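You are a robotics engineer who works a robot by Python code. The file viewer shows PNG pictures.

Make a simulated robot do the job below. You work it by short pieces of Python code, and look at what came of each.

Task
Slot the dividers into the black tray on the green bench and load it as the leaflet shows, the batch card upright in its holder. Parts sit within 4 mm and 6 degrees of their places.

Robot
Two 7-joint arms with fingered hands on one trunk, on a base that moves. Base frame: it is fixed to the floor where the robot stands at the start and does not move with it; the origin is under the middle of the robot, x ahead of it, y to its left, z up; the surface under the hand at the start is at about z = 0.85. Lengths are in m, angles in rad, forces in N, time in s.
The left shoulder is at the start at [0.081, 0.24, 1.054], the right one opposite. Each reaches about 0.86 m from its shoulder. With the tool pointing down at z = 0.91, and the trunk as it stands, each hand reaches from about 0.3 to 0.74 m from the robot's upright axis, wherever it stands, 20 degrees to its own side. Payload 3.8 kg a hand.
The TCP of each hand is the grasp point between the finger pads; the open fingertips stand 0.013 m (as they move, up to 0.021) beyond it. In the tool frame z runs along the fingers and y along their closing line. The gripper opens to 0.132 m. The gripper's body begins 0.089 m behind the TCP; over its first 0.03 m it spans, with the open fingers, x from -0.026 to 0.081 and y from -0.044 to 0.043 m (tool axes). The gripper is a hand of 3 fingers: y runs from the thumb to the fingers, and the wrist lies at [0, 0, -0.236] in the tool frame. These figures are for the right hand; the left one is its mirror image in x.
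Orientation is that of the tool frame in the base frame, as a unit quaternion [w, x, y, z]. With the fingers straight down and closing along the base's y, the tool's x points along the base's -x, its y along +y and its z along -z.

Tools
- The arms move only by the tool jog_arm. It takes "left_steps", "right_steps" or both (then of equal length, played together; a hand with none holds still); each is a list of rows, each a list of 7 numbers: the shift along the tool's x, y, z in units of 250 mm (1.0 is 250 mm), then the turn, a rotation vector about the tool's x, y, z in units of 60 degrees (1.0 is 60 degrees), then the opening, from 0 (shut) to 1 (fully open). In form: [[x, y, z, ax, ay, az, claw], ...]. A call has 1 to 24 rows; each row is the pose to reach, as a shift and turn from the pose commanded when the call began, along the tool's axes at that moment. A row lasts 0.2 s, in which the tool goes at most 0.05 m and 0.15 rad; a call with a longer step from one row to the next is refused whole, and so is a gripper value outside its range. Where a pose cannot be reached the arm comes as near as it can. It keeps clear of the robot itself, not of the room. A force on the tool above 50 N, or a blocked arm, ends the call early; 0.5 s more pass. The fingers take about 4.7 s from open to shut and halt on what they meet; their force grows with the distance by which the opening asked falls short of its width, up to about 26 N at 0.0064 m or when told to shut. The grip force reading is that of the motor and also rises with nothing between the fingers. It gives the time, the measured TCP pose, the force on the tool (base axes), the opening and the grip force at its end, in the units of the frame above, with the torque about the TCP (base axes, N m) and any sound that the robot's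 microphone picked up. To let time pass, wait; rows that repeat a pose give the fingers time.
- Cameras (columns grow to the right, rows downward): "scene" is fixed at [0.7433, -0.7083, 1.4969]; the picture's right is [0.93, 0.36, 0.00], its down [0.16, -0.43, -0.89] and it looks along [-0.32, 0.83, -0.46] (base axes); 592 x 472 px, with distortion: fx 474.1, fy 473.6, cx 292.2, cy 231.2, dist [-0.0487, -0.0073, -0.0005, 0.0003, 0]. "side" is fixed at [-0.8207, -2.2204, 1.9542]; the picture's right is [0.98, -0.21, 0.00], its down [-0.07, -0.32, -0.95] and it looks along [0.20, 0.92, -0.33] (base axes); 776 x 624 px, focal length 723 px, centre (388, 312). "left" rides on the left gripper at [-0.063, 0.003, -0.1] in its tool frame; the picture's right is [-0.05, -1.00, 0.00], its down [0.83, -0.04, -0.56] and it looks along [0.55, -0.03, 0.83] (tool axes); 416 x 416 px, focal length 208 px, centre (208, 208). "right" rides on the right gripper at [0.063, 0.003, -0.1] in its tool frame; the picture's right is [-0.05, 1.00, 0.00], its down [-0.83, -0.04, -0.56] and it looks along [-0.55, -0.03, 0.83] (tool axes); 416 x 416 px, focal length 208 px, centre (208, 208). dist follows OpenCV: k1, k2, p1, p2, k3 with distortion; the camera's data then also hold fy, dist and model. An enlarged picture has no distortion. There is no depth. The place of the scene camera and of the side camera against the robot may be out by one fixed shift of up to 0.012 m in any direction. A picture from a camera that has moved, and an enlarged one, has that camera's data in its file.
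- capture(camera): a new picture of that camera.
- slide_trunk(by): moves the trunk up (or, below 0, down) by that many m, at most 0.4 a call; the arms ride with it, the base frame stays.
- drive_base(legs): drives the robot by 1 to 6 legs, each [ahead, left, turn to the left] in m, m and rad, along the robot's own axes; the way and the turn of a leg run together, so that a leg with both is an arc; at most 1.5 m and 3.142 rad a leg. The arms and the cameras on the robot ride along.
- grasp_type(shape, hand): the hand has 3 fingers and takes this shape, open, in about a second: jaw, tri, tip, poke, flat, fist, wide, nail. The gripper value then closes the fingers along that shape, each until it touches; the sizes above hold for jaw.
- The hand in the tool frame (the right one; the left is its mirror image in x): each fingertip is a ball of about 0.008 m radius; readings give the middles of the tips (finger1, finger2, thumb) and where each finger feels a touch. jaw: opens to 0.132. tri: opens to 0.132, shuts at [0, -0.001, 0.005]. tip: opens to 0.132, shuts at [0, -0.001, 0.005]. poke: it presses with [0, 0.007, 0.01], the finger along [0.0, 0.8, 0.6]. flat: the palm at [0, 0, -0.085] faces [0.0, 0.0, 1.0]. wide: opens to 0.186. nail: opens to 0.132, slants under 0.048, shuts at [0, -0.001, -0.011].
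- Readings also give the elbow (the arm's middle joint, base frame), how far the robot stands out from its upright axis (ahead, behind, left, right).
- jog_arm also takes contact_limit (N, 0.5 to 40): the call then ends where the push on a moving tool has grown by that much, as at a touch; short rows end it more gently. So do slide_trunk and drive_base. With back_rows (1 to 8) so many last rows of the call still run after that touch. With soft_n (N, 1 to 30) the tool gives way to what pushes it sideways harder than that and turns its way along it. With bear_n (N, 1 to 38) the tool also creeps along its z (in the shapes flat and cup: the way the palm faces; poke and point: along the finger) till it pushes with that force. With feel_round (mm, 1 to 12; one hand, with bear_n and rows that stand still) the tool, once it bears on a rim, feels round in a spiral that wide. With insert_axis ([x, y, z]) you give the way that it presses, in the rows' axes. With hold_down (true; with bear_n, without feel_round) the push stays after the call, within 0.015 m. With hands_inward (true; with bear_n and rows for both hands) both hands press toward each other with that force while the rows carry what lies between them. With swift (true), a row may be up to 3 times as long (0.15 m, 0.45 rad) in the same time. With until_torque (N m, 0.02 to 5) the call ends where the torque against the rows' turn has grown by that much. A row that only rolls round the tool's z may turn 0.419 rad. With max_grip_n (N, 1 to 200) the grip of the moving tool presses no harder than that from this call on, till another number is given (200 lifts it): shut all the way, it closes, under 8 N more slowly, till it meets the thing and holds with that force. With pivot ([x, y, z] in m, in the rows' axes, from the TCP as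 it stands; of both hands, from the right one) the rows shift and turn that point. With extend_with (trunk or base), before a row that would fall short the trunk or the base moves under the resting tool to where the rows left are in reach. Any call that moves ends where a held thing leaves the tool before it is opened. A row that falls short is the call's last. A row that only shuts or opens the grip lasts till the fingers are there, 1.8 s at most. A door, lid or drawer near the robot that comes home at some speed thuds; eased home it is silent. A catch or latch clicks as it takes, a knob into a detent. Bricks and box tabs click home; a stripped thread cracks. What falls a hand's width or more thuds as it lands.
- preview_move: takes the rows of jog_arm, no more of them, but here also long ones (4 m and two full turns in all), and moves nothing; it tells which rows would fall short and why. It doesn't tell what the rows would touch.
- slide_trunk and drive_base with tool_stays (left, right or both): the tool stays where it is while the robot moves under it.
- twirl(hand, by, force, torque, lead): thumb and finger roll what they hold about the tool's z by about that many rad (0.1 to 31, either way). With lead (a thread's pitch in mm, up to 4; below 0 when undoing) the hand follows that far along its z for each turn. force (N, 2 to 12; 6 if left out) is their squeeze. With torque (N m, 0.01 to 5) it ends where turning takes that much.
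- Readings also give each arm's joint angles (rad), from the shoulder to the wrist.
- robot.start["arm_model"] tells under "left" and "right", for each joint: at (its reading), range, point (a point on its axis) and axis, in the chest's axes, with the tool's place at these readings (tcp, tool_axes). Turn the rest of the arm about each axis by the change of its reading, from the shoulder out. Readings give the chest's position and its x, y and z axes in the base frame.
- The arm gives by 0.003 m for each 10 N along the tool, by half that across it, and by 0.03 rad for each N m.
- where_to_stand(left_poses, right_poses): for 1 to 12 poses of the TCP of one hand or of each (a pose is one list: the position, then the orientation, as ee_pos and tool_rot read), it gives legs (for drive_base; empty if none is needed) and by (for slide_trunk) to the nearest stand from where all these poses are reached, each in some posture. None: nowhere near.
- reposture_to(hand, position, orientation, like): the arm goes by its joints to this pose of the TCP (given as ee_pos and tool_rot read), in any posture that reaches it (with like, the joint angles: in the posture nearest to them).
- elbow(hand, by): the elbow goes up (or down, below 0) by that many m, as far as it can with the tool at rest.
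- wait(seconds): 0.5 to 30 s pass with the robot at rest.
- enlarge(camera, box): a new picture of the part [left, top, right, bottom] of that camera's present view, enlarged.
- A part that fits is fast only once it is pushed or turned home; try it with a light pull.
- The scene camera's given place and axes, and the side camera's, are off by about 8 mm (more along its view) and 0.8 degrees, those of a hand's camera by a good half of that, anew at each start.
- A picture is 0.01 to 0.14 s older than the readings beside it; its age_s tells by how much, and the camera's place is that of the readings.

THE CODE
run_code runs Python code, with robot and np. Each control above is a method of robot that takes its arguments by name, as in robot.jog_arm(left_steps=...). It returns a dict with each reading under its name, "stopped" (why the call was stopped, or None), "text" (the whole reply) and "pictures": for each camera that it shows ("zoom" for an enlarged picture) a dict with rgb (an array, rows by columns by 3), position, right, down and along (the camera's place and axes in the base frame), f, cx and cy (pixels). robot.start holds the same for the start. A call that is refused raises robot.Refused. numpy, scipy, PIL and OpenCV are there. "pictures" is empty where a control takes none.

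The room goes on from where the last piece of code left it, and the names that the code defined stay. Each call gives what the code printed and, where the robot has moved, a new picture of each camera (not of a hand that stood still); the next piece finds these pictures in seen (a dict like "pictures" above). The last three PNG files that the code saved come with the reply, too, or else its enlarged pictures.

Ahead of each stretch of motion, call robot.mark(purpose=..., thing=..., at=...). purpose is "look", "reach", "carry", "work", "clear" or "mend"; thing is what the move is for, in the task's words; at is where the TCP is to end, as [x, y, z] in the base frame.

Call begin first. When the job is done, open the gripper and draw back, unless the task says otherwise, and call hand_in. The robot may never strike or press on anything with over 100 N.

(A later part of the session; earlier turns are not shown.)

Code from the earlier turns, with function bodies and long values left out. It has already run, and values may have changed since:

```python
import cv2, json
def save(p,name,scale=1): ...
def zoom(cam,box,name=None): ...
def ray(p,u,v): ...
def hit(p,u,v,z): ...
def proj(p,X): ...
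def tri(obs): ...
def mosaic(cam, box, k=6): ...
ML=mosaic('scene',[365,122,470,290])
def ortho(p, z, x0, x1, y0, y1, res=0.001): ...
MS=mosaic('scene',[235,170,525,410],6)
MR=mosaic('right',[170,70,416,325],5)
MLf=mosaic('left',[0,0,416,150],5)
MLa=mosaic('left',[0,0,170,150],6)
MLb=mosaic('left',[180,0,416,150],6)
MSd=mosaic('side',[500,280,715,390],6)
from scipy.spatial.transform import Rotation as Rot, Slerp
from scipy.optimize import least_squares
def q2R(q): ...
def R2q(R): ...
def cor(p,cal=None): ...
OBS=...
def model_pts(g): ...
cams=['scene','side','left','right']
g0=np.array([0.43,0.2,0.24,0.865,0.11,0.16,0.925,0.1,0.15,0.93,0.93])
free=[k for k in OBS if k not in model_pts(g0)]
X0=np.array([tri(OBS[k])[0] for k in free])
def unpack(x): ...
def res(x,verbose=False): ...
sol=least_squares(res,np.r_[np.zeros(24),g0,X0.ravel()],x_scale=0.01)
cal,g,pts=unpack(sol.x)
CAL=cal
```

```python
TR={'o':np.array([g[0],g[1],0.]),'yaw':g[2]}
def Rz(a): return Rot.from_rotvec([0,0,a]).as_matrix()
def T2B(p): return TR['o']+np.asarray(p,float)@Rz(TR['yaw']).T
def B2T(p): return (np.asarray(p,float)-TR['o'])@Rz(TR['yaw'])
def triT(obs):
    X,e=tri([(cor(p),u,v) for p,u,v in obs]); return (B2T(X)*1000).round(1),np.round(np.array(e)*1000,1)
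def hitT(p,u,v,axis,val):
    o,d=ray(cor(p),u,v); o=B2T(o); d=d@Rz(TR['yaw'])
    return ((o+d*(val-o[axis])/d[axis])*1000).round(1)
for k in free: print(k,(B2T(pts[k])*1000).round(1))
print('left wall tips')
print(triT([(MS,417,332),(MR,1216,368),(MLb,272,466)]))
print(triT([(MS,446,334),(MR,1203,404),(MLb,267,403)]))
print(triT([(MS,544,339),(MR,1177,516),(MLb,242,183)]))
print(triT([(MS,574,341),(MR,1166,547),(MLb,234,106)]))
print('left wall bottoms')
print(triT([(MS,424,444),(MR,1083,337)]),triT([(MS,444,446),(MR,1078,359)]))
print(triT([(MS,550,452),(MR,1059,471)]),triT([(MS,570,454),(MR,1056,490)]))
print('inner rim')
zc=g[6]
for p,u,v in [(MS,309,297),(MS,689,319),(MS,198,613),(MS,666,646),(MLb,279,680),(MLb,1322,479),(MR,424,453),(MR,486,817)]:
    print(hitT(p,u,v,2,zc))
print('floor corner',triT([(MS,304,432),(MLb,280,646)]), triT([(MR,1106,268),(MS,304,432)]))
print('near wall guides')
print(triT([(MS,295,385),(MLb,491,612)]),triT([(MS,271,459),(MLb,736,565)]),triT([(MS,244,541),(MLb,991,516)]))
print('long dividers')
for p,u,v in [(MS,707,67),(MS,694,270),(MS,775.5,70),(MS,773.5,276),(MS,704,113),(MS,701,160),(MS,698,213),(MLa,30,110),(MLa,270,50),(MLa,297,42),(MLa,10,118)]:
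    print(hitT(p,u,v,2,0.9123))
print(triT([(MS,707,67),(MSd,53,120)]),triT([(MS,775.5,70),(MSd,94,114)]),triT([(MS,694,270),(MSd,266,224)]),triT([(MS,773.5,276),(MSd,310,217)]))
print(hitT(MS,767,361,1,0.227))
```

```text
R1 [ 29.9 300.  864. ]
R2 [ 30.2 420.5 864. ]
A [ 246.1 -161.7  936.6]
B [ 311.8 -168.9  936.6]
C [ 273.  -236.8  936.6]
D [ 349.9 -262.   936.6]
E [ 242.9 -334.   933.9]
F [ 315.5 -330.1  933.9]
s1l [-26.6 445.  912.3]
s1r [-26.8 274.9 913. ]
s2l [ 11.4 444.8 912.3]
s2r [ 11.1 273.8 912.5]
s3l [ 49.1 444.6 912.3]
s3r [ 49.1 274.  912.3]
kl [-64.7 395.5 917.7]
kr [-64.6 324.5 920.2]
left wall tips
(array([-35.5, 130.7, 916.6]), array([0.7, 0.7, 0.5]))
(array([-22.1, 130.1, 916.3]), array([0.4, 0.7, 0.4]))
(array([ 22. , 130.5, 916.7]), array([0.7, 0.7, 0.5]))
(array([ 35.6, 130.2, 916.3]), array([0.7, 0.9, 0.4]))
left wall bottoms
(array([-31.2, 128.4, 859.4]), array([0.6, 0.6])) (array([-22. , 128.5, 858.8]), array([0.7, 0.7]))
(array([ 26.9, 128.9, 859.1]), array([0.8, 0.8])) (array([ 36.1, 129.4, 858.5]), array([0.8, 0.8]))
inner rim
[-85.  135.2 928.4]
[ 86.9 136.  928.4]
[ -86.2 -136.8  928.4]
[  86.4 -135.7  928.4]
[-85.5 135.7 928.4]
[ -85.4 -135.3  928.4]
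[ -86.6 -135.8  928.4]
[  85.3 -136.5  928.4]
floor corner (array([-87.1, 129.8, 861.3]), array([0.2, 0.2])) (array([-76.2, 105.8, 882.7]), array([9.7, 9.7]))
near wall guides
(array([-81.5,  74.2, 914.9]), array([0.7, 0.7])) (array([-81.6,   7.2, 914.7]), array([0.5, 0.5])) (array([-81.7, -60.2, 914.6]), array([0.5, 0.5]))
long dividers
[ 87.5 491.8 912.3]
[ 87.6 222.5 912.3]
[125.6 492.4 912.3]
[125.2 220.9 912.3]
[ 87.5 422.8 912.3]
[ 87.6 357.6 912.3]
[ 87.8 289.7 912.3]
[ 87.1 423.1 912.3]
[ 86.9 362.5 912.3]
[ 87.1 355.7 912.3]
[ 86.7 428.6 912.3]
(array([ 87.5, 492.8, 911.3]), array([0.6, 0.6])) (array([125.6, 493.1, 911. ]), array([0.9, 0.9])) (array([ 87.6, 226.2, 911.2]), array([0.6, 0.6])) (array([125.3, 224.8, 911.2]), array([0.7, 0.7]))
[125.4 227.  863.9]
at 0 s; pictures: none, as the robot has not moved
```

```python
from scipy.interpolate import CubicSpline, PchipInterpolator
LAST=dict(robot.start)
CMD={h:[np.array(LAST[h+'_ee_pos'],float),q2R(LAST[h+'_tool_rot']),1.0] for h in('left','right')}
R0=np.diag([-1.,1,-1])
def Rdown(a): return Rz(a)@R0
def RT(deg): return Rdown(TR['yaw']+np.radians(deg))
def to_rows(h,poses):
    p0,Rc,_=CMD[h]
    return [[float(v) for v in np.r_[Rc.T@(p-p0)/0.25,Rot.from_matrix(Rc.T@R).as_rotvec()/np.radians(60),np.clip(c,0,1)]] for p,R,c in poses]
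def rounded(P,rad):
    P=[np.asarray(p,float) for p in P]; out=[P[0]]
    rads=rad if hasattr(rad,'__len__') else [rad]*(len(P)-2)
    for i in range(1,len(P)-1):
        a=P[i-1]-P[i];b=P[i+1]-P[i];la=np.linalg.norm(a);lb=np.linalg.norm(b)
        r=rads[i-1]; r=r if hasattr(r,'__len__') else (r,r)
        A=P[i]+a/la*min(r[0],la*(1 if i==1 else .5));B=P[i]+b/lb*min(r[1],lb*(1 if i==len(P)-2 else .5))
        for t in np.linspace(0,1,25): out.append((1-t)**2*A+2*t*(1-t)*P[i]+t*t*B)
    out.append(P[-1]); out=np.array(out)
    s=np.r_[0,np.cumsum(np.linalg.norm(np.diff(out,axis=0),axis=1)+1e-12)]
    return out,s
def ease(n,ramp=0.25):
    t=np.linspace(0,1,2001); v=np.clip(np.minimum(t,1-t)/ramp,0,1); v=np.sin(v*np.pi/2); s=np.cumsum(v); s/=s[-1]
    return np.interp(np.arange(1,n+1)/n,t,s)
def plan(h,way,R=None,op=None,rad=0.04,speed=0.16,rot=(0,1),opw=(0,0),n=None,start=None,rv=None):
    p0,Rc,c0=CMD[h] if start is None else start
    R=Rc if R is None else R; c1=c0 if op is None else op/0.132
    C,s=rounded([p0]+list(way),rad)
    if rv is None: rv=Rot.from_matrix(R@Rc.T).as_rotvec()
    if n is None: n=max(2,int(np.ceil(1.23*s[-1]/(speed*0.2))))
    while True:
        poses=[]
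        for f in ease(n):
            p=np.array([np.interp(f*s[-1],s,C[:,i]) for i in range(3)])
            fr=np.clip((f-rot[0])/(rot[1]-rot[0]),0,1)
            fo=1. if opw[1]==0 else np.clip((f-opw[0])/(opw[1]-opw[0]),0,1)
            poses.append((p,Rot.from_rotvec(rv*fr).as_matrix()@Rc,c0+(c1-c0)*fo))
        al=[(p0,Rc,c0)]+poses
        if all(np.linalg.norm(a[0]-b[0])<0.049 and Rot.from_matrix(a[1].T@b[1]).magnitude()<0.145 for a,b in zip(al,al[1:])): return poses
        n+=1
def report(r,h):
    R=q2R(r[h+'_tool_rot']); e=Rot.from_matrix(R@CMD[h][1].T).as_rotvec()
    print(f"t={r['time_s']} stop={r['stopped']} T={(B2T(r[h+'_ee_pos'])*1000).round(1)} cmdT={(B2T(CMD[h][0])*1000).round(1)} rerr={np.degrees(e@Rz(TR['yaw'])).round(2)} F_T={(np.array(r[h+'_contact_force'])@Rz(TR['yaw'])).round(1)} M_T={(np.array(r[h+'_moment'])@Rz(TR['yaw'])).round(2)} open={r[h+'_opening']} grip={r[h+'_finger_force']}",
      {k:v for k,v in r.items() if k not in robot.start})
def run(h,poses,**kw):
    global LAST
    for i in range(0,len(poses),24):
        ch=poses[i:i+24]
        r=robot.jog_arm(**{h+'_steps':to_rows(h,ch)},**kw); LAST=r
        CMD[h]=[ch[-1][0].copy(),ch[-1][1].copy(),ch[-1][2]]
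        report(r,h)
        if r['stopped'] or 'bear_n' in kw or 'soft_n' in kw:
            CMD[h][0]=np.array(r[h+'_ee_pos'],float)
            if r['stopped']: print(r['text']); break
    return r
def prev(h,poses):
    if len(poses)>24: poses=[poses[int(i)] for i in np.linspace(0,len(poses)-1,24)]
    r=robot.preview_move(**{h+'_steps':to_rows(h,poses)}); print(len(poses),r['text']); return r
def mark(purpose,thing,at): robot.mark(purpose=purpose,thing=thing,at=[round(float(v),4) for v in at])
for deg in (90,-90):
    ps=[(T2B(p),RT(d),0.2) for p,d in [([0.1254,0.3595,1.02],deg),([0.1254,0.3595,0.897],deg),([0.1254,0.3595,0.99],deg),([0.029,0,0.99],deg),([0.029,0,0.89],deg),([0.029,0,0.99],deg),([0.049,0.36,0.99],deg),([0.049,0.36,0.897],deg),([0.049,0.36,0.99],deg),([0,-0.0675,0.99],0),([0,-0.0675,0.89],0),([0,-0.0675,0.99],0),([-0.065,0.36,0.99],deg),([-0.065,0.36,0.9],deg),([-0.065,0.36,0.99],deg),([-0.105,0,0.99],deg),([-0.105,0,0.92],deg)]]
    r=prev('left',ps)
print(r.keys())
print([hitT(MR,u,v,2,0.852) for u,v in [(0,222),(680,0)]],[hitT(MS,u,v,2,0.852) for u,v in [(253,72),(0,630),(1328,124)]])
```

```text
17 every row is in reach
left fingertips at the last pose, as now bent (base frame): [[0.25, 0.225, 0.915], [0.255, 0.202, 0.915], [0.398, 0.248, 0.916]]
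17 left hand would fall short: row 1, 2, 3, 4, 7 (row 1: joint 7 at its end (1 is at the shoulder); short by 0.042 m and 0.175 rad; another posture of the arm reaches the last pose; with extend_with the robot looks for a place from which the rows are in reach)
left fingertips at the last pose, as now bent (base frame): [[0.4, 0.236, 0.915], [0.394, 0.259, 0.915], [0.252, 0.214, 0.916]]
dict_keys(['stopped', 'text', 'left hand would fall short', 'left fingertips at the last pose, as now bent (base frame)', 'pictures'])
[array([-188.7, -265.2,  852. ]), array([-188.8,  -17.6,  852. ])] [array([-189.5,  602.2,  852. ]), array([-189.4,  -41.6,  852. ]), array([452.6, 605.9, 852. ])]
at 0 s; pictures: scene, side
```

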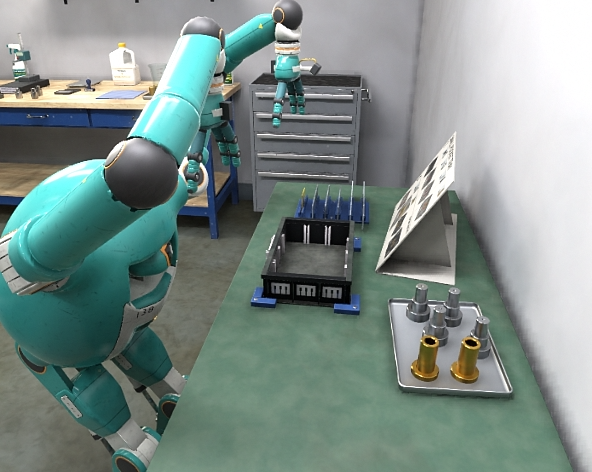

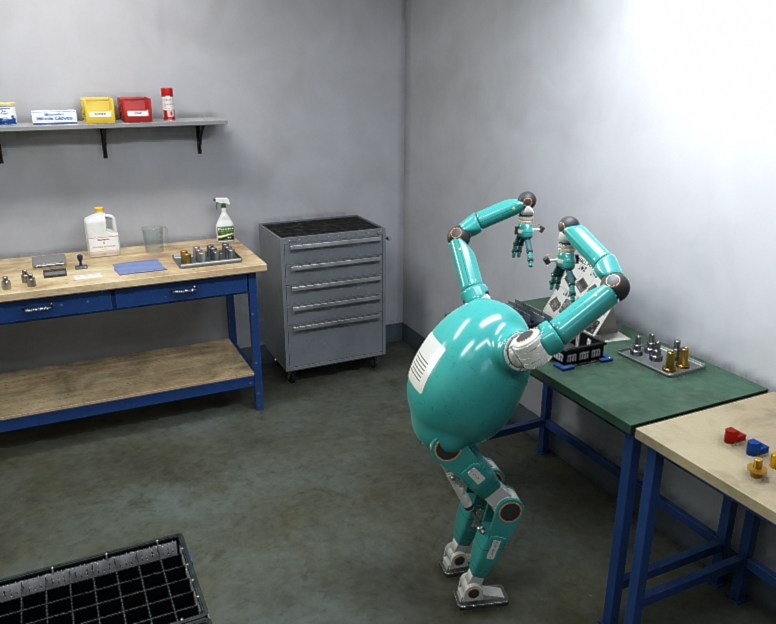

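```python
tgt=T2B([0.1254,0.3595,0.975])
ps=plan('left',[T2B([0.1254,0.3595,1.06]),tgt],RT(90),op=0.03,rad=[(0.15,0.08)],rot=(0,0.9),n=20)
prev('left',ps)
mark('reach','long divider',tgt)
r=run('left',ps); print(r['text'])
def mos(cam,box,k=6,name=None):
    m=mosaic(cam,box,k); m['cam']=cam
    if name: save(m,name)
    return m
L1=mos('left',[0,0,416,416],3,'a.png')
S1=mos('scene',[290,100,400,235],6,'b.png')
```

```text
20 every row is in reach
left fingertips at the last pose, as now bent (base frame): [[0.392, 0.628, 0.97], [0.398, 0.605, 0.97], [0.54, 0.65, 0.971]]
t=4.5 stop=None T=[125.7 360.4 975.1] cmdT=[125.4 359.5 975. ] rerr=[-0.02 -0.16 -0.1 ] F_T=[-0.1  0.4  0.5] M_T=[ 0.02 -0.01 -0.01] open=0.0307 grip=0.0 {"left joints allow a turn about the tool's z of": [2.793, -3.491]}
time_s: 4.5
left_ee_pos: [0.4677, 0.6344, 0.9751]
left_tool_rot: [-0.001, 0.783, -0.622, 0.001]
left_contact_force: [-0.2, 0.4, 0.5]
left_moment: [0.02, -0.01, -0.01]
left_opening: 0.0307
left_finger_force: 0.0
left_shape: jaw
left_fingertips: [[-0.0115, 0.0228, 0.0055], [0.0114, 0.0224, 0.005], [0.0003, -0.0229, 0.0036]]
left_joint angles: [-0.232, 2.354, 0.044, 0.869, -0.574, 1.456, -0.284]
left_elbow: [0.2158, 0.4735, 1.221]
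right_ee_pos: [0.3028, 0.0232, 1.1784]
right_tool_rot: [0.0, 0.001, 1.0, 0.0]
right_contact_force: [0.8, 0.4, -0.1]
right_moment: [-0.01, 0.02, -0.01]
right_opening: 0.1319
right_finger_force: 0.1
right_shape: jaw
right_fingertips: [[0.0117, 0.0742, 0.0055], [-0.012, 0.0743, 0.0052], [0.0003, -0.075, 0.0037]]
right_joint angles: [2.602, 0.648, -0.908, 1.614, 2.244, -2.011, 0.269]
right_elbow: [0.3497, -0.2363, 1.2712]
left joints allow a turn about the tool's z of: [2.793, -3.491]
trunk travel left (down, up): [-0.364, 0.117]
robot x, y, heading: [0.0015, -0.0005, 0.002]
stands out: [0.534, 0.28, 0.721, 0.305]
chest position: [0.0426, 0.0006, 1.0635]
chest axes: [[0.8844, 0.0, -0.4668], [0.0, 1.0, 0.0], [0.4668, 0.0, 0.8844]]
at 4 s; pictures: scene, left, side, a.png, b.png
```

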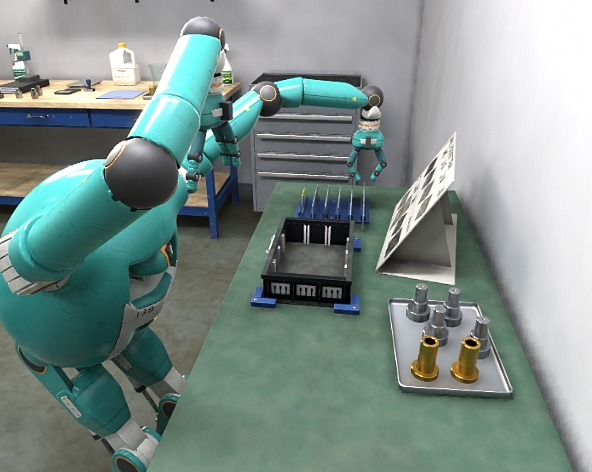

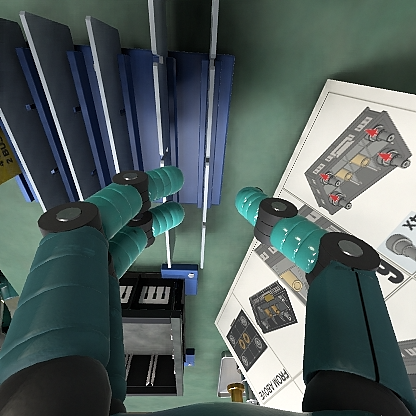

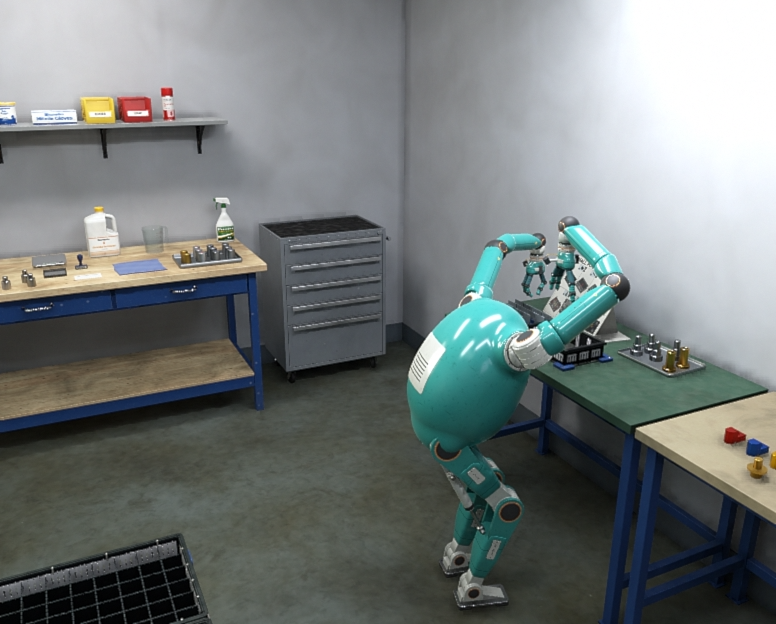

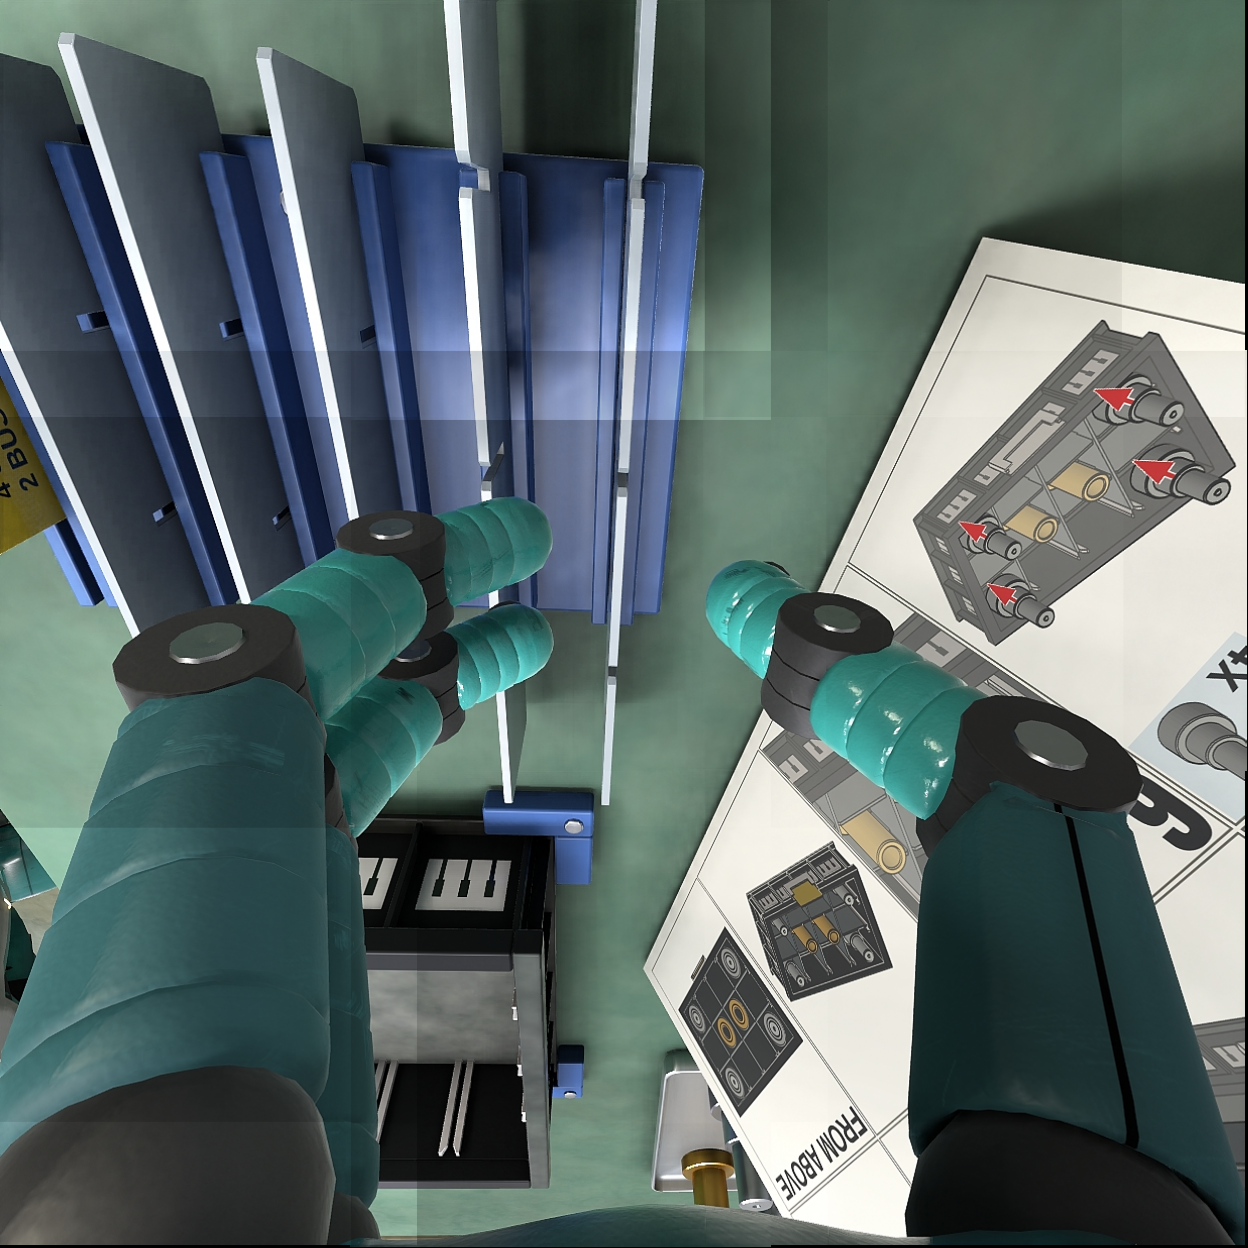

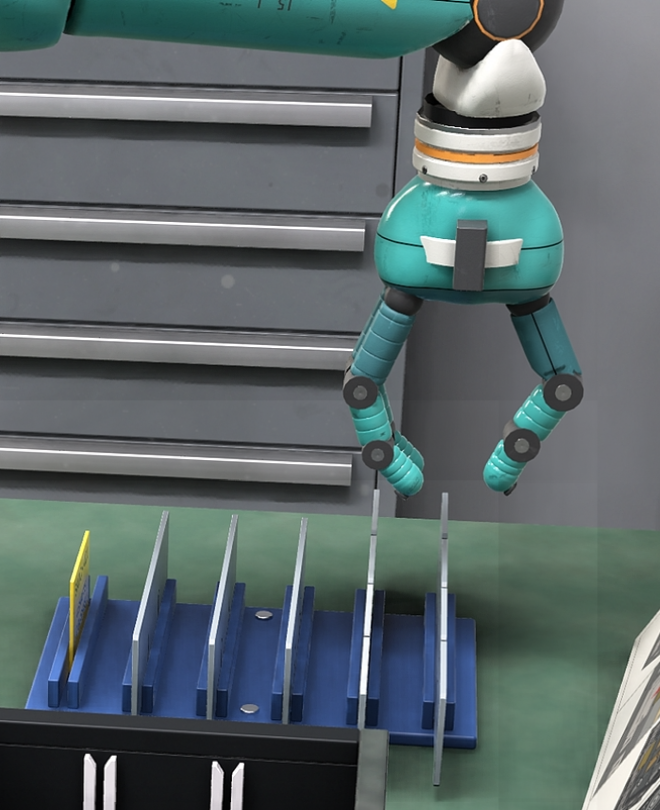

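```python
OBS['Sfl'].append((L1,574,827)); OBS['Sfr'].append((L1,570,1094))
OBS['s2l'].append((L1,67,43)); OBS['s3l'].append((L1,265,57))
OBS['Cfr'].append((L1,551,1186))
OBS['A'].append((L1,756.5,1205.5))
OBS['s1r'][0]=(MS,466,211)
def solveBA(verbose=True):
    global sol,cal,g,pts,CAL,free
    free=[k for k in OBS if k not in model_pts(g0)]
    X0=np.array([pts[k] if k in pts else tri([(cor(p),u,v) for p,u,v in OBS[k]])[0] for k in free])
    sol=least_squares(res,np.r_[np.concatenate([CAL[c] for c in cams]),g,X0.ravel()],x_scale=0.01,loss='soft_l1')
    cal,g,pts=unpack(sol.x);CAL=cal
    for k,L in OBS.items():
        for p,u,v in L:
            e=proj(cor(p),pts[k])[0]-[u,v]
            if np.abs(e).max()>1.5: print('res',k,p['cam'],e.round(1))
    print(cal,g,np.degrees(g[2])); print('sd',np.sqrt(np.diag(np.linalg.inv(sol.jac.T@sol.jac)))[24:35])
    TR['o']=np.array([g[0],g[1],0]);TR['yaw']=g[2]
    for k in free: print(k,(B2T(pts[k])*1000).round(1),end='; ')
    print()
solveBA()
zt=pts['s3l'][2]
for u,v in [(640,163),(638,211),(624,467),(622,497),(613,666),(612,683),(605,804),(462,150),(465,200),(483,462),(508,801)]:
    print(hitT(L1,u,v,2,zt))
Rl=q2R(LAST['left_tool_rot']);pl=np.array(LAST['left_ee_pos'])
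print(proj(cor(S1),pl+np.array(LAST['left_fingertips'])@Rl.T), proj(cor(L1),pl+np.array(LAST['left_fingertips'])@Rl.T))
print(B2T(pl))
```

```text
res Cfr right [-0.1  1.5]
res Cfr left [-1.9 -0.4]
{'scene': array([ 0.0014,  0.0068, -0.0039, -0.0012,  0.0014,  0.0013]), 'side': array([ 0.0031, -0.001 ,  0.0037, -0.0022,  0.0032,  0.0002]), 'left': array([-0.0026,  0.0013, -0.0037,  0.0054,  0.012 ,  0.0063]), 'right': array([ 0.0012, -0.0028,  0.0015,  0.0024,  0.0003,  0.001 ])} [0.4284 0.2564 0.2293 0.8704 0.1108 0.1612 0.9291 0.0992 0.1494 0.9371 0.9343] 13.135882230609761
sd [0.0012 0.001  0.0031 0.0033 0.0004 0.0005 0.0032 0.0004 0.0004 0.0032 0.0032]
R1 [ 29.9 299.7 864.7]; R2 [ 30.1 419.9 864.7]; A [ 246.4 -161.4  937.1]; B [ 312.1 -168.7  937.1]; C [ 273.3 -236.5  937.1]; D [ 350.3 -261.7  937.1]; E [ 243.2 -333.7  934.3]; F [ 315.9 -329.9  934.3]; s1l [-26.8 444.4 912.8]; s1r [-26.9 274.8 913.1]; s2l [ 11.2 444.3 912.9]; s2r [ 11.  273.8 912.9]; s3l [ 48.9 444.3 912.7]; s3r [ 49.  274.  912.8]; kl [-64.7 394.8 918.6]; kr [-64.6 324.1 920.9]; 
[124.3 431.5 912.7]
[124.4 422.9 912.7]
[124.5 364.5 912.7]
[124.4 355.9 912.7]
[124.4 296.3 912.7]
[124.4 289.1 912.7]
[124.3 228.3 912.7]
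[ 86.5 431.7 912.7]
[ 86.4 422.9 912.7]
[ 86.2 364.1 912.7]
[ 86.4 228.6 912.7]
[[404.7795 473.142 ]
 [404.9037 488.2841]
 [495.3576 482.0103]] [[509.135  531.1234]
 [515.7681 632.2804]
 [739.2391 599.2443]]
[0.1242 0.3592 0.9751]
at 4 s; pictures: none, as the robot has not moved
```

```python
def overlay(p,P=None,box=None,scale=3,circles=None,lines=None,name=None,gamma=1.0):
    q=cor(p); im=p['rgb']
    if gamma!=1: im=(255*(im/255.)**gamma).astype(np.uint8)
    if box is None: box=[0,0,im.shape[1],im.shape[0]]
    im=cv2.resize(np.ascontiguousarray(im[box[1]:box[3],box[0]:box[2]]),None,fx=scale,fy=scale,interpolation=cv2.INTER_CUBIC)
    f=lambda X:np.round(((proj(q,X)-box[:2]+0.5)*scale-0.5)*16).astype(int)
    if P is not None:
        for a in f(P): cv2.circle(im,tuple(map(int,a)),32,(255,0,0),-1,cv2.LINE_AA,4)
    for X,rad in circles or []:
        a=f(X)[0]; cv2.circle(im,tuple(map(int,a)),int(16*scale*rad*q['f']/((X-q['position'])@q['along'])),(255,0,0),1,cv2.LINE_AA,4)
    for L in lines or []:
        cv2.polylines(im,[f(np.array(L)).astype(np.int32)],False,(255,0,0),1,cv2.LINE_AA,4)
    if name: save(im,name)
    return im
tips=pl+np.array([[-0.012,0.0228,0.0052],[0.012,0.0228,0.0052],[0,-0.0236,0.004]])@Rl.T
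overlay(S1,box=[340,400,580,520],scale=5,circles=[(t,0.008) for t in tips],name='a.png')
overlay(L1,box=[420,470,840,720],scale=3,circles=[(t,0.008) for t in tips],name='b.png');
```

```text
at 4 s; pictures: a.png, b.png
```

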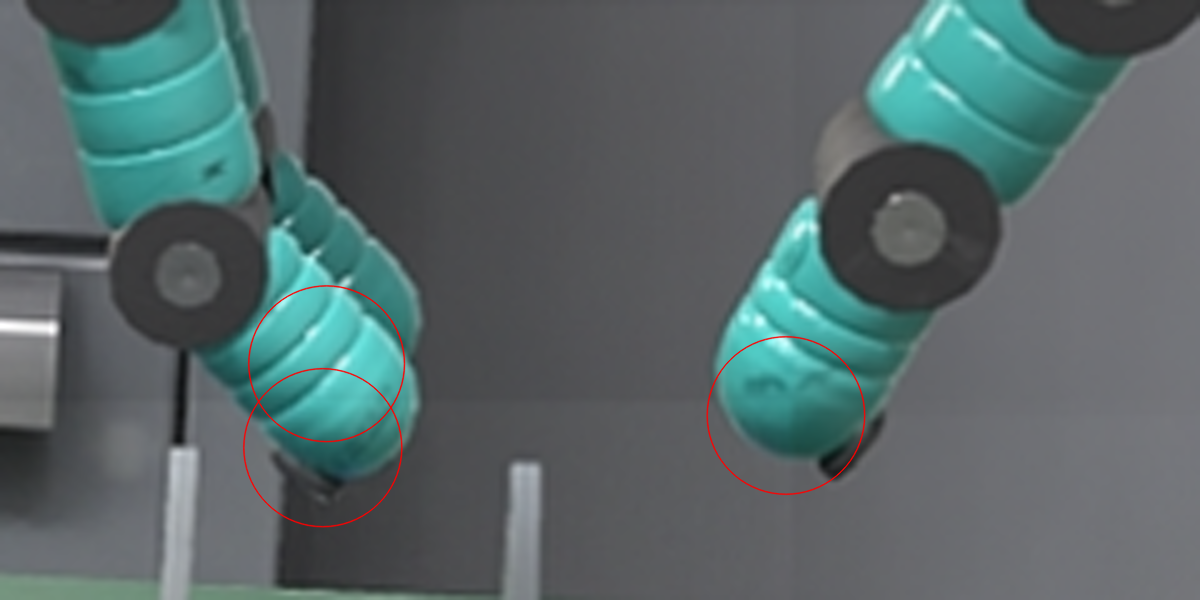

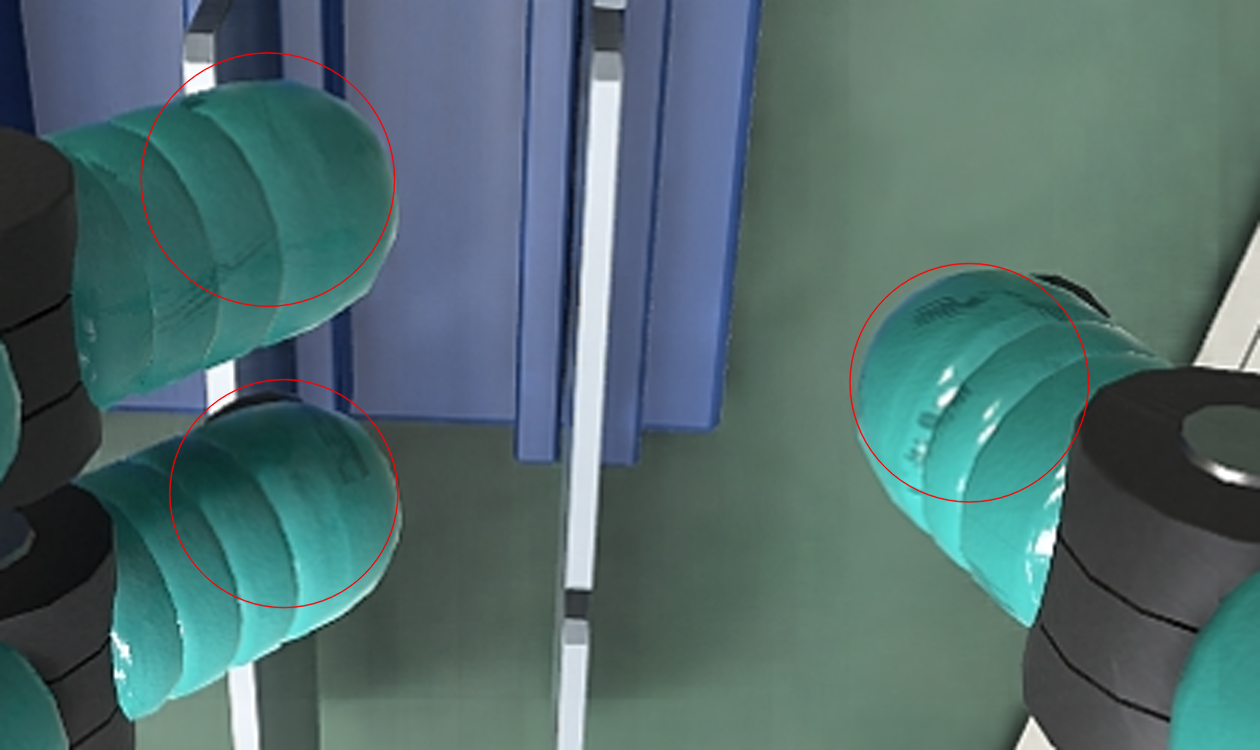

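```python
KNOWN=[(S1,tips[1],409,480.4,2),(S1,tips[0],409.4,463.5,3),(S1,tips[2],498,476.6,2),(L1,tips[0],513.3,536.7,5),(L1,tips[1],517.7,640,5),(L1,tips[2],743.3,597.3,5)]
res_old=res
def res(x,verbose=False):
    r=list(res_old(x,verbose)); cal={c:x[6*i:6*i+6] for i,c in enumerate(cams)}
    for p,X,u,v,s in KNOWN: r+=list((proj(cor(p,cal),X)[0]-[u,v])/s)
    return np.array(r)
solveBA()
zt=pts['s3l'][2]
for u,v in [(640,163),(638,211),(624,467),(622,497),(613,666),(612,683),(605,804),(462,150),(465,200),(483,462),(508,801)]:
    print(hitT(L1,u,v,2,zt))
print(B2T(pl))
```

```text
res Snr right [1.7 0.7]
res Cfr left [-1.8 -0.2]
{'scene': array([-0.0002,  0.0094, -0.0027, -0.0016,  0.002 ,  0.0015]), 'side': array([ 0.0018, -0.0003,  0.0029, -0.0031,  0.0033,  0.0001]), 'left': array([-0.0036, -0.    , -0.0008,  0.0052,  0.0139,  0.0084]), 'right': array([ 0.0007, -0.0045,  0.0029,  0.0034, -0.0007,  0.0011])} [0.4278 0.2558 0.2284 0.8672 0.1109 0.1614 0.926  0.0992 0.1496 0.9341 0.9315] 13.087094599508326
sd [0.001  0.0008 0.0029 0.001  0.0003 0.0005 0.0009 0.0003 0.0004 0.0011 0.0012]
R1 [ 29.8 299.9 861.3]; R2 [ 30.  419.8 861.3]; A [ 246.4 -161.6  934.1]; B [ 312.1 -168.9  934.1]; C [ 273.3 -236.7  934.1]; D [ 350.2 -261.9  934.1]; E [ 243.2 -334.   931.5]; F [ 315.8 -330.1  931.5]; s1l [-26.8 444.4 909.4]; s1r [-26.9 275.2 909.6]; s2l [ 11.1 444.2 909.4]; s2r [ 10.9 274.2 909.5]; s3l [ 48.8 444.3 909.3]; s3r [ 48.9 274.4 909.3]; kl [-64.7 395.  915.1]; kr [-64.6 324.5 917.4]; 
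[124.2 431.5 909.3]
[124.4 422.9 909.3]
[124.4 364.4 909.3]
[124.3 355.7 909.3]
[124.4 296.1 909.3]
[124.4 288.9 909.3]
[124.3 228.  909.3]
[ 86.4 431.7 909.3]
[ 86.3 422.9 909.3]
[ 86.1 364.  909.3]
[ 86.3 228.4 909.3]
[0.1246 0.3597 0.9751]
at 4 s; pictures: none, as the robot has not moved
```

```python
tgt=T2B([0.1241,0.3535,0.905])
mark('reach','long divider',tgt)
ps=plan('left',[T2B([0.1241,0.3535,0.94]),tgt],RT(90),op=0.011,speed=0.06)
r=run('left',ps)
if not r['stopped'] and np.linalg.norm(r['left_contact_force'])<4:
    r=run('left',[(tgt,RT(90),0.)]*2)
print(r['left_fingertips'])
L2=mos('left',[0,0,416,416],3,'a.png')
S2=mos('scene',[290,150,388,228],6,'b.png')
```

```text
t=6.5 stop=None T=[123.5 353.3 904.9] cmdT=[124.1 353.5 905. ] rerr=[-0.02 -0.16 -0.01] F_T=[0.1 0.5 0. ] M_T=[ 0.05 -0.    0.03] open=0.0113 grip=0.0 {"left joints allow a turn about the tool's z of": [2.793, -3.491]}
t=7.7 stop=None T=[123.4 353.3 905. ] cmdT=[124.1 353.5 905. ] rerr=[-0.02 -0.16 -0.01] F_T=[-0.6  0.2  0.2] M_T=[ 0.02  0.03 -0.02] open=0.0001 grip=25.6 {'left_mean force': [0.04, 0.17, 0.0], 'left_touch': [[-0.0113, 0.0023, 0.0042], [0.0118, 0.0019, 0.0037], [0.0004, -0.0018, 0.0033]], 'right_mean force': [-0.15, 0.15, 0.03], "left joints allow a turn about the tool's z of": [2.793, -3.491]}
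[[-0.0116, 0.0073, 0.0045], [0.0121, 0.0071, 0.0044], [-0.0003, -0.0075, 0.0035]]
at 8 s; pictures: scene, left, side, a.png, b.png
```

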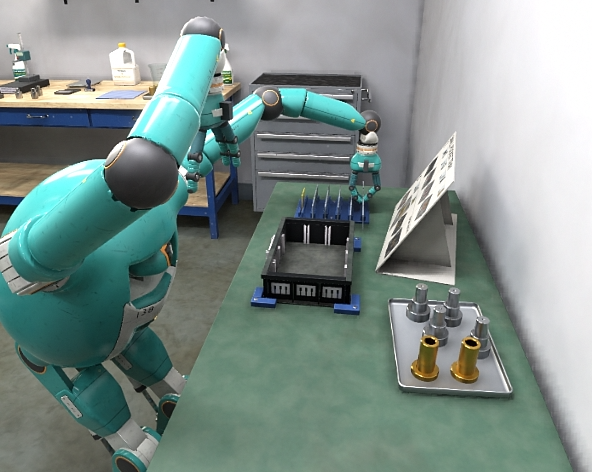

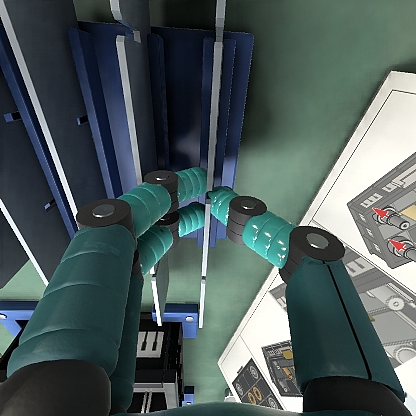

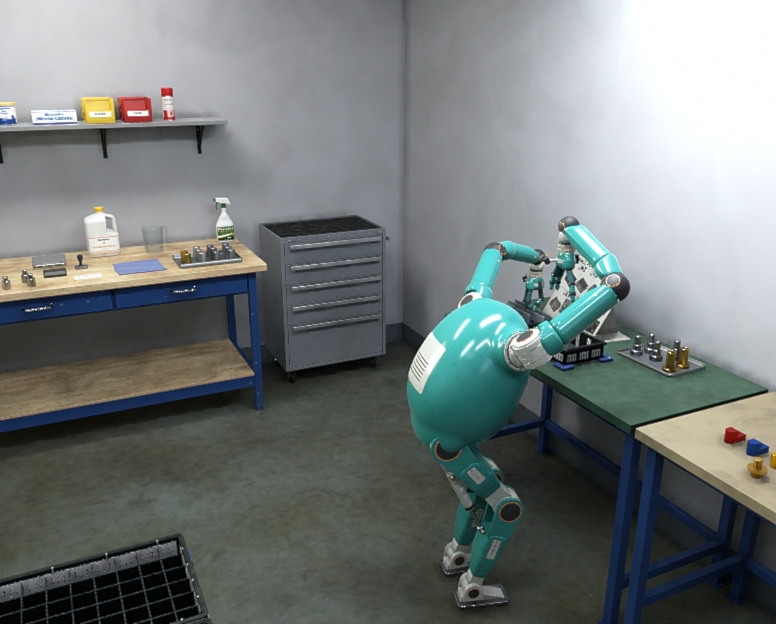

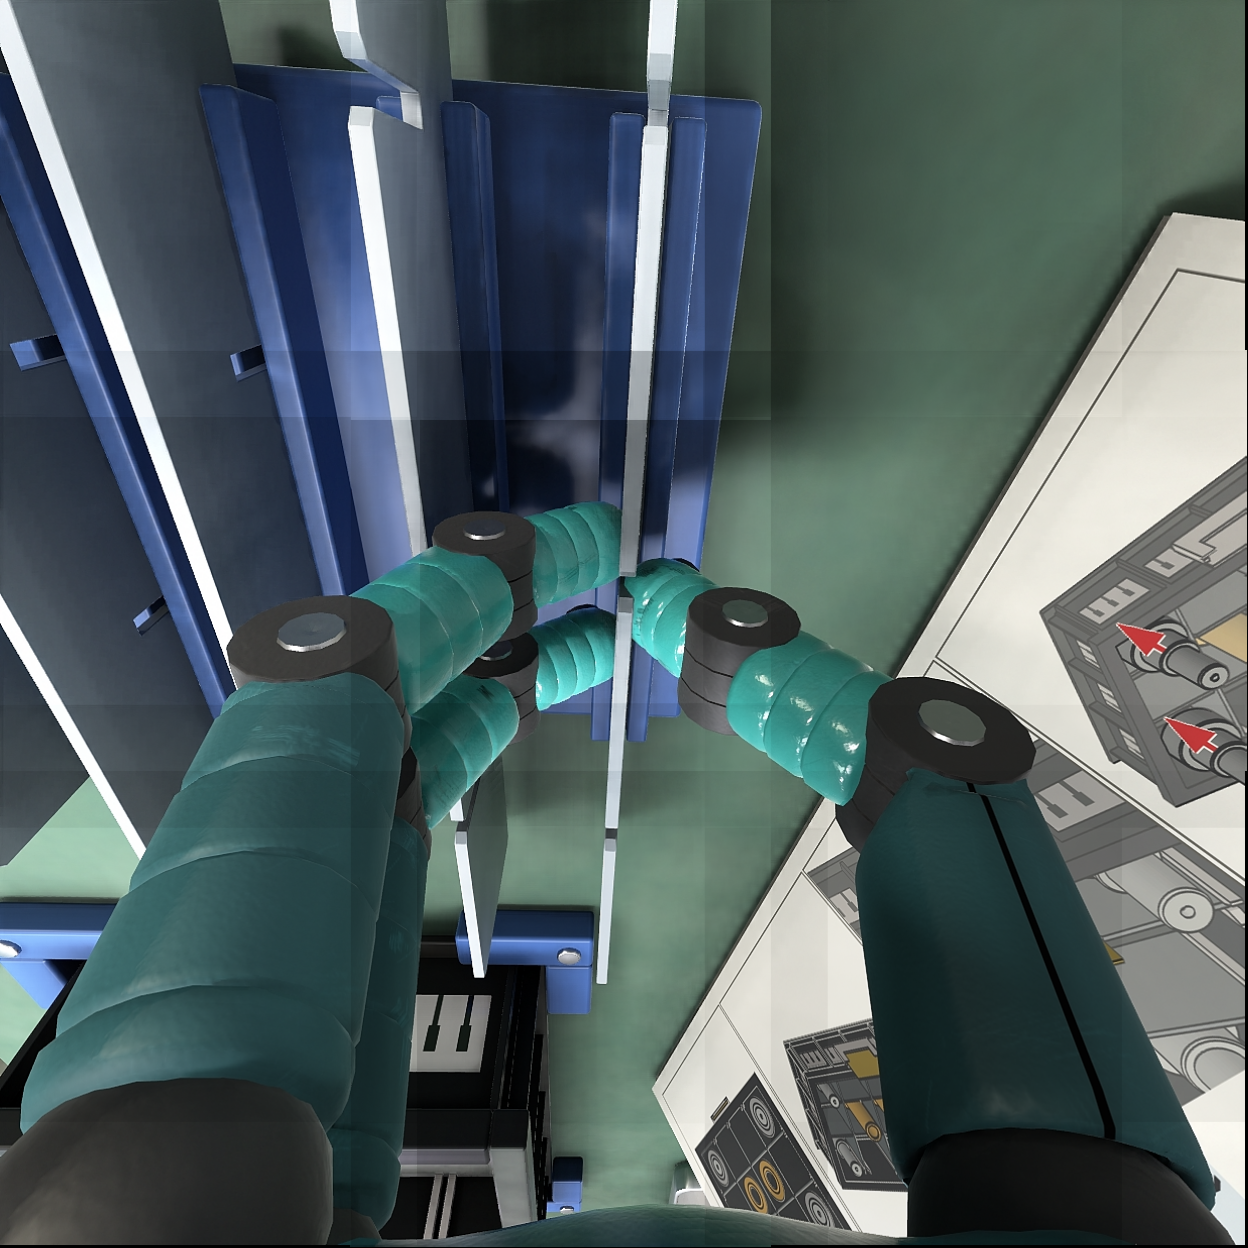

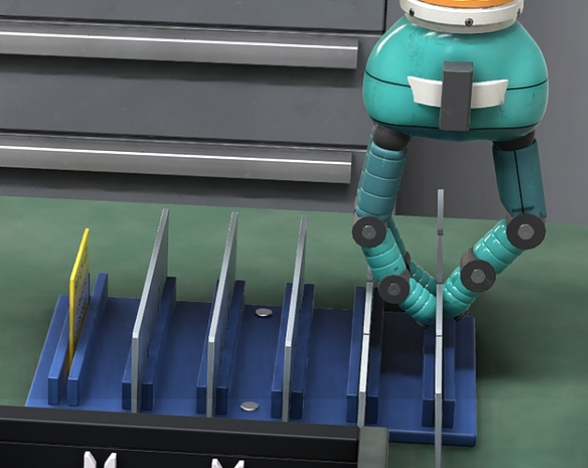

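```python
OBS['Sfl'].append((L2,569,956)); OBS['Snl'].append((L2,8,949))
OBS['l1a']=[(L1,465,200),(L2,360,124)]
OBS['l1b']=[(L1,508,801),(L2,479,977)]
OBS['l1c']=[(L1,462,150),(L2,344,31)]
solveBA()
print(B2T(LAST['left_ee_pos']))
pc=B2T(CMD['left'][0])
tgt=T2B([0.029,-0.0065,0.98])
mark('carry','long divider',tgt)
ps=plan('left',[T2B([pc[0],pc[1],1.005]),T2B([0.029,-0.0065,1.005]),tgt],RT(90),rad=[(0.04,0.05),(0.06,0.02)],speed=0.15)
r=run('left',ps)
L3=mos('left',[0,0,416,416],3,'a.png')
S3=mos('scene',[255,170,375,310],6,'b.png')
R3=mos('right',[220,80,416,260],5,'c.png')
```

```text
res Snr right [1.9 0.9]
res Cfr left [-1.9 -0. ]
res l1a left [ 1.  -5.5]
{'scene': array([ 0.0005,  0.0108, -0.0037, -0.0008,  0.0016,  0.0011]), 'side': array([ 0.0022,  0.0002,  0.0019, -0.0031,  0.0033,  0.0001]), 'left': array([-0.0033,  0.0002, -0.0009,  0.0062,  0.0141,  0.0078]), 'right': array([-0.0001, -0.0039,  0.0031,  0.0042, -0.0002,  0.0007])} [0.4282 0.2555 0.2289 0.8667 0.1109 0.1615 0.9256 0.0993 0.1498 0.9336 0.9309] 13.117249807398025
sd [0.001  0.0007 0.0028 0.0009 0.0003 0.0004 0.0009 0.0003 0.0004 0.001  0.0011]
R1 [ 29.9 300.3 861.1]; R2 [ 30.  420.3 861.1]; A [ 246.6 -161.8  933.6]; B [ 312.2 -169.1  933.6]; C [ 273.4 -237.   933.6]; D [ 350.4 -262.2  933.6]; E [ 243.3 -334.3  930.9]; F [ 316.  -330.4  930.9]; s1l [-26.8 444.8 909.3]; s1r [-27.  275.5 909.5]; s2l [ 11.  444.7 909.4]; s2r [ 11.  274.5 909.4]; s3l [ 48.8 444.8 909.3]; s3r [ 49.  274.7 909.2]; kl [-64.7 395.3 915. ]; kr [-64.7 324.9 917.3]; l1a [ 86.6 424.3 909. ]; l1b [ 86.8 230.6 910.9]; l1c [ 87.2 432.1 912.1]; 
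[0.1233 0.3536 0.905 ]
t=12.1 stop=None T=[ 28.5  -7.4 979.6] cmdT=[ 29.   -6.5 980. ] rerr=[-0.02 -0.16 -0.04] F_T=[ 1.  1. -1.] M_T=[ 0.01 -0.    0.01] open=0.0001 grip=25.4 {'left_touch': [[-0.0123, 0.0021, 0.0034], [0.0123, 0.0014, 0.0039], [0.0004, -0.0002, 0.004]], "left joints allow a turn about the tool's z of": [4.014, -2.094]}
at 12 s; pictures: scene, left, side, a.png, b.png, c.png
```

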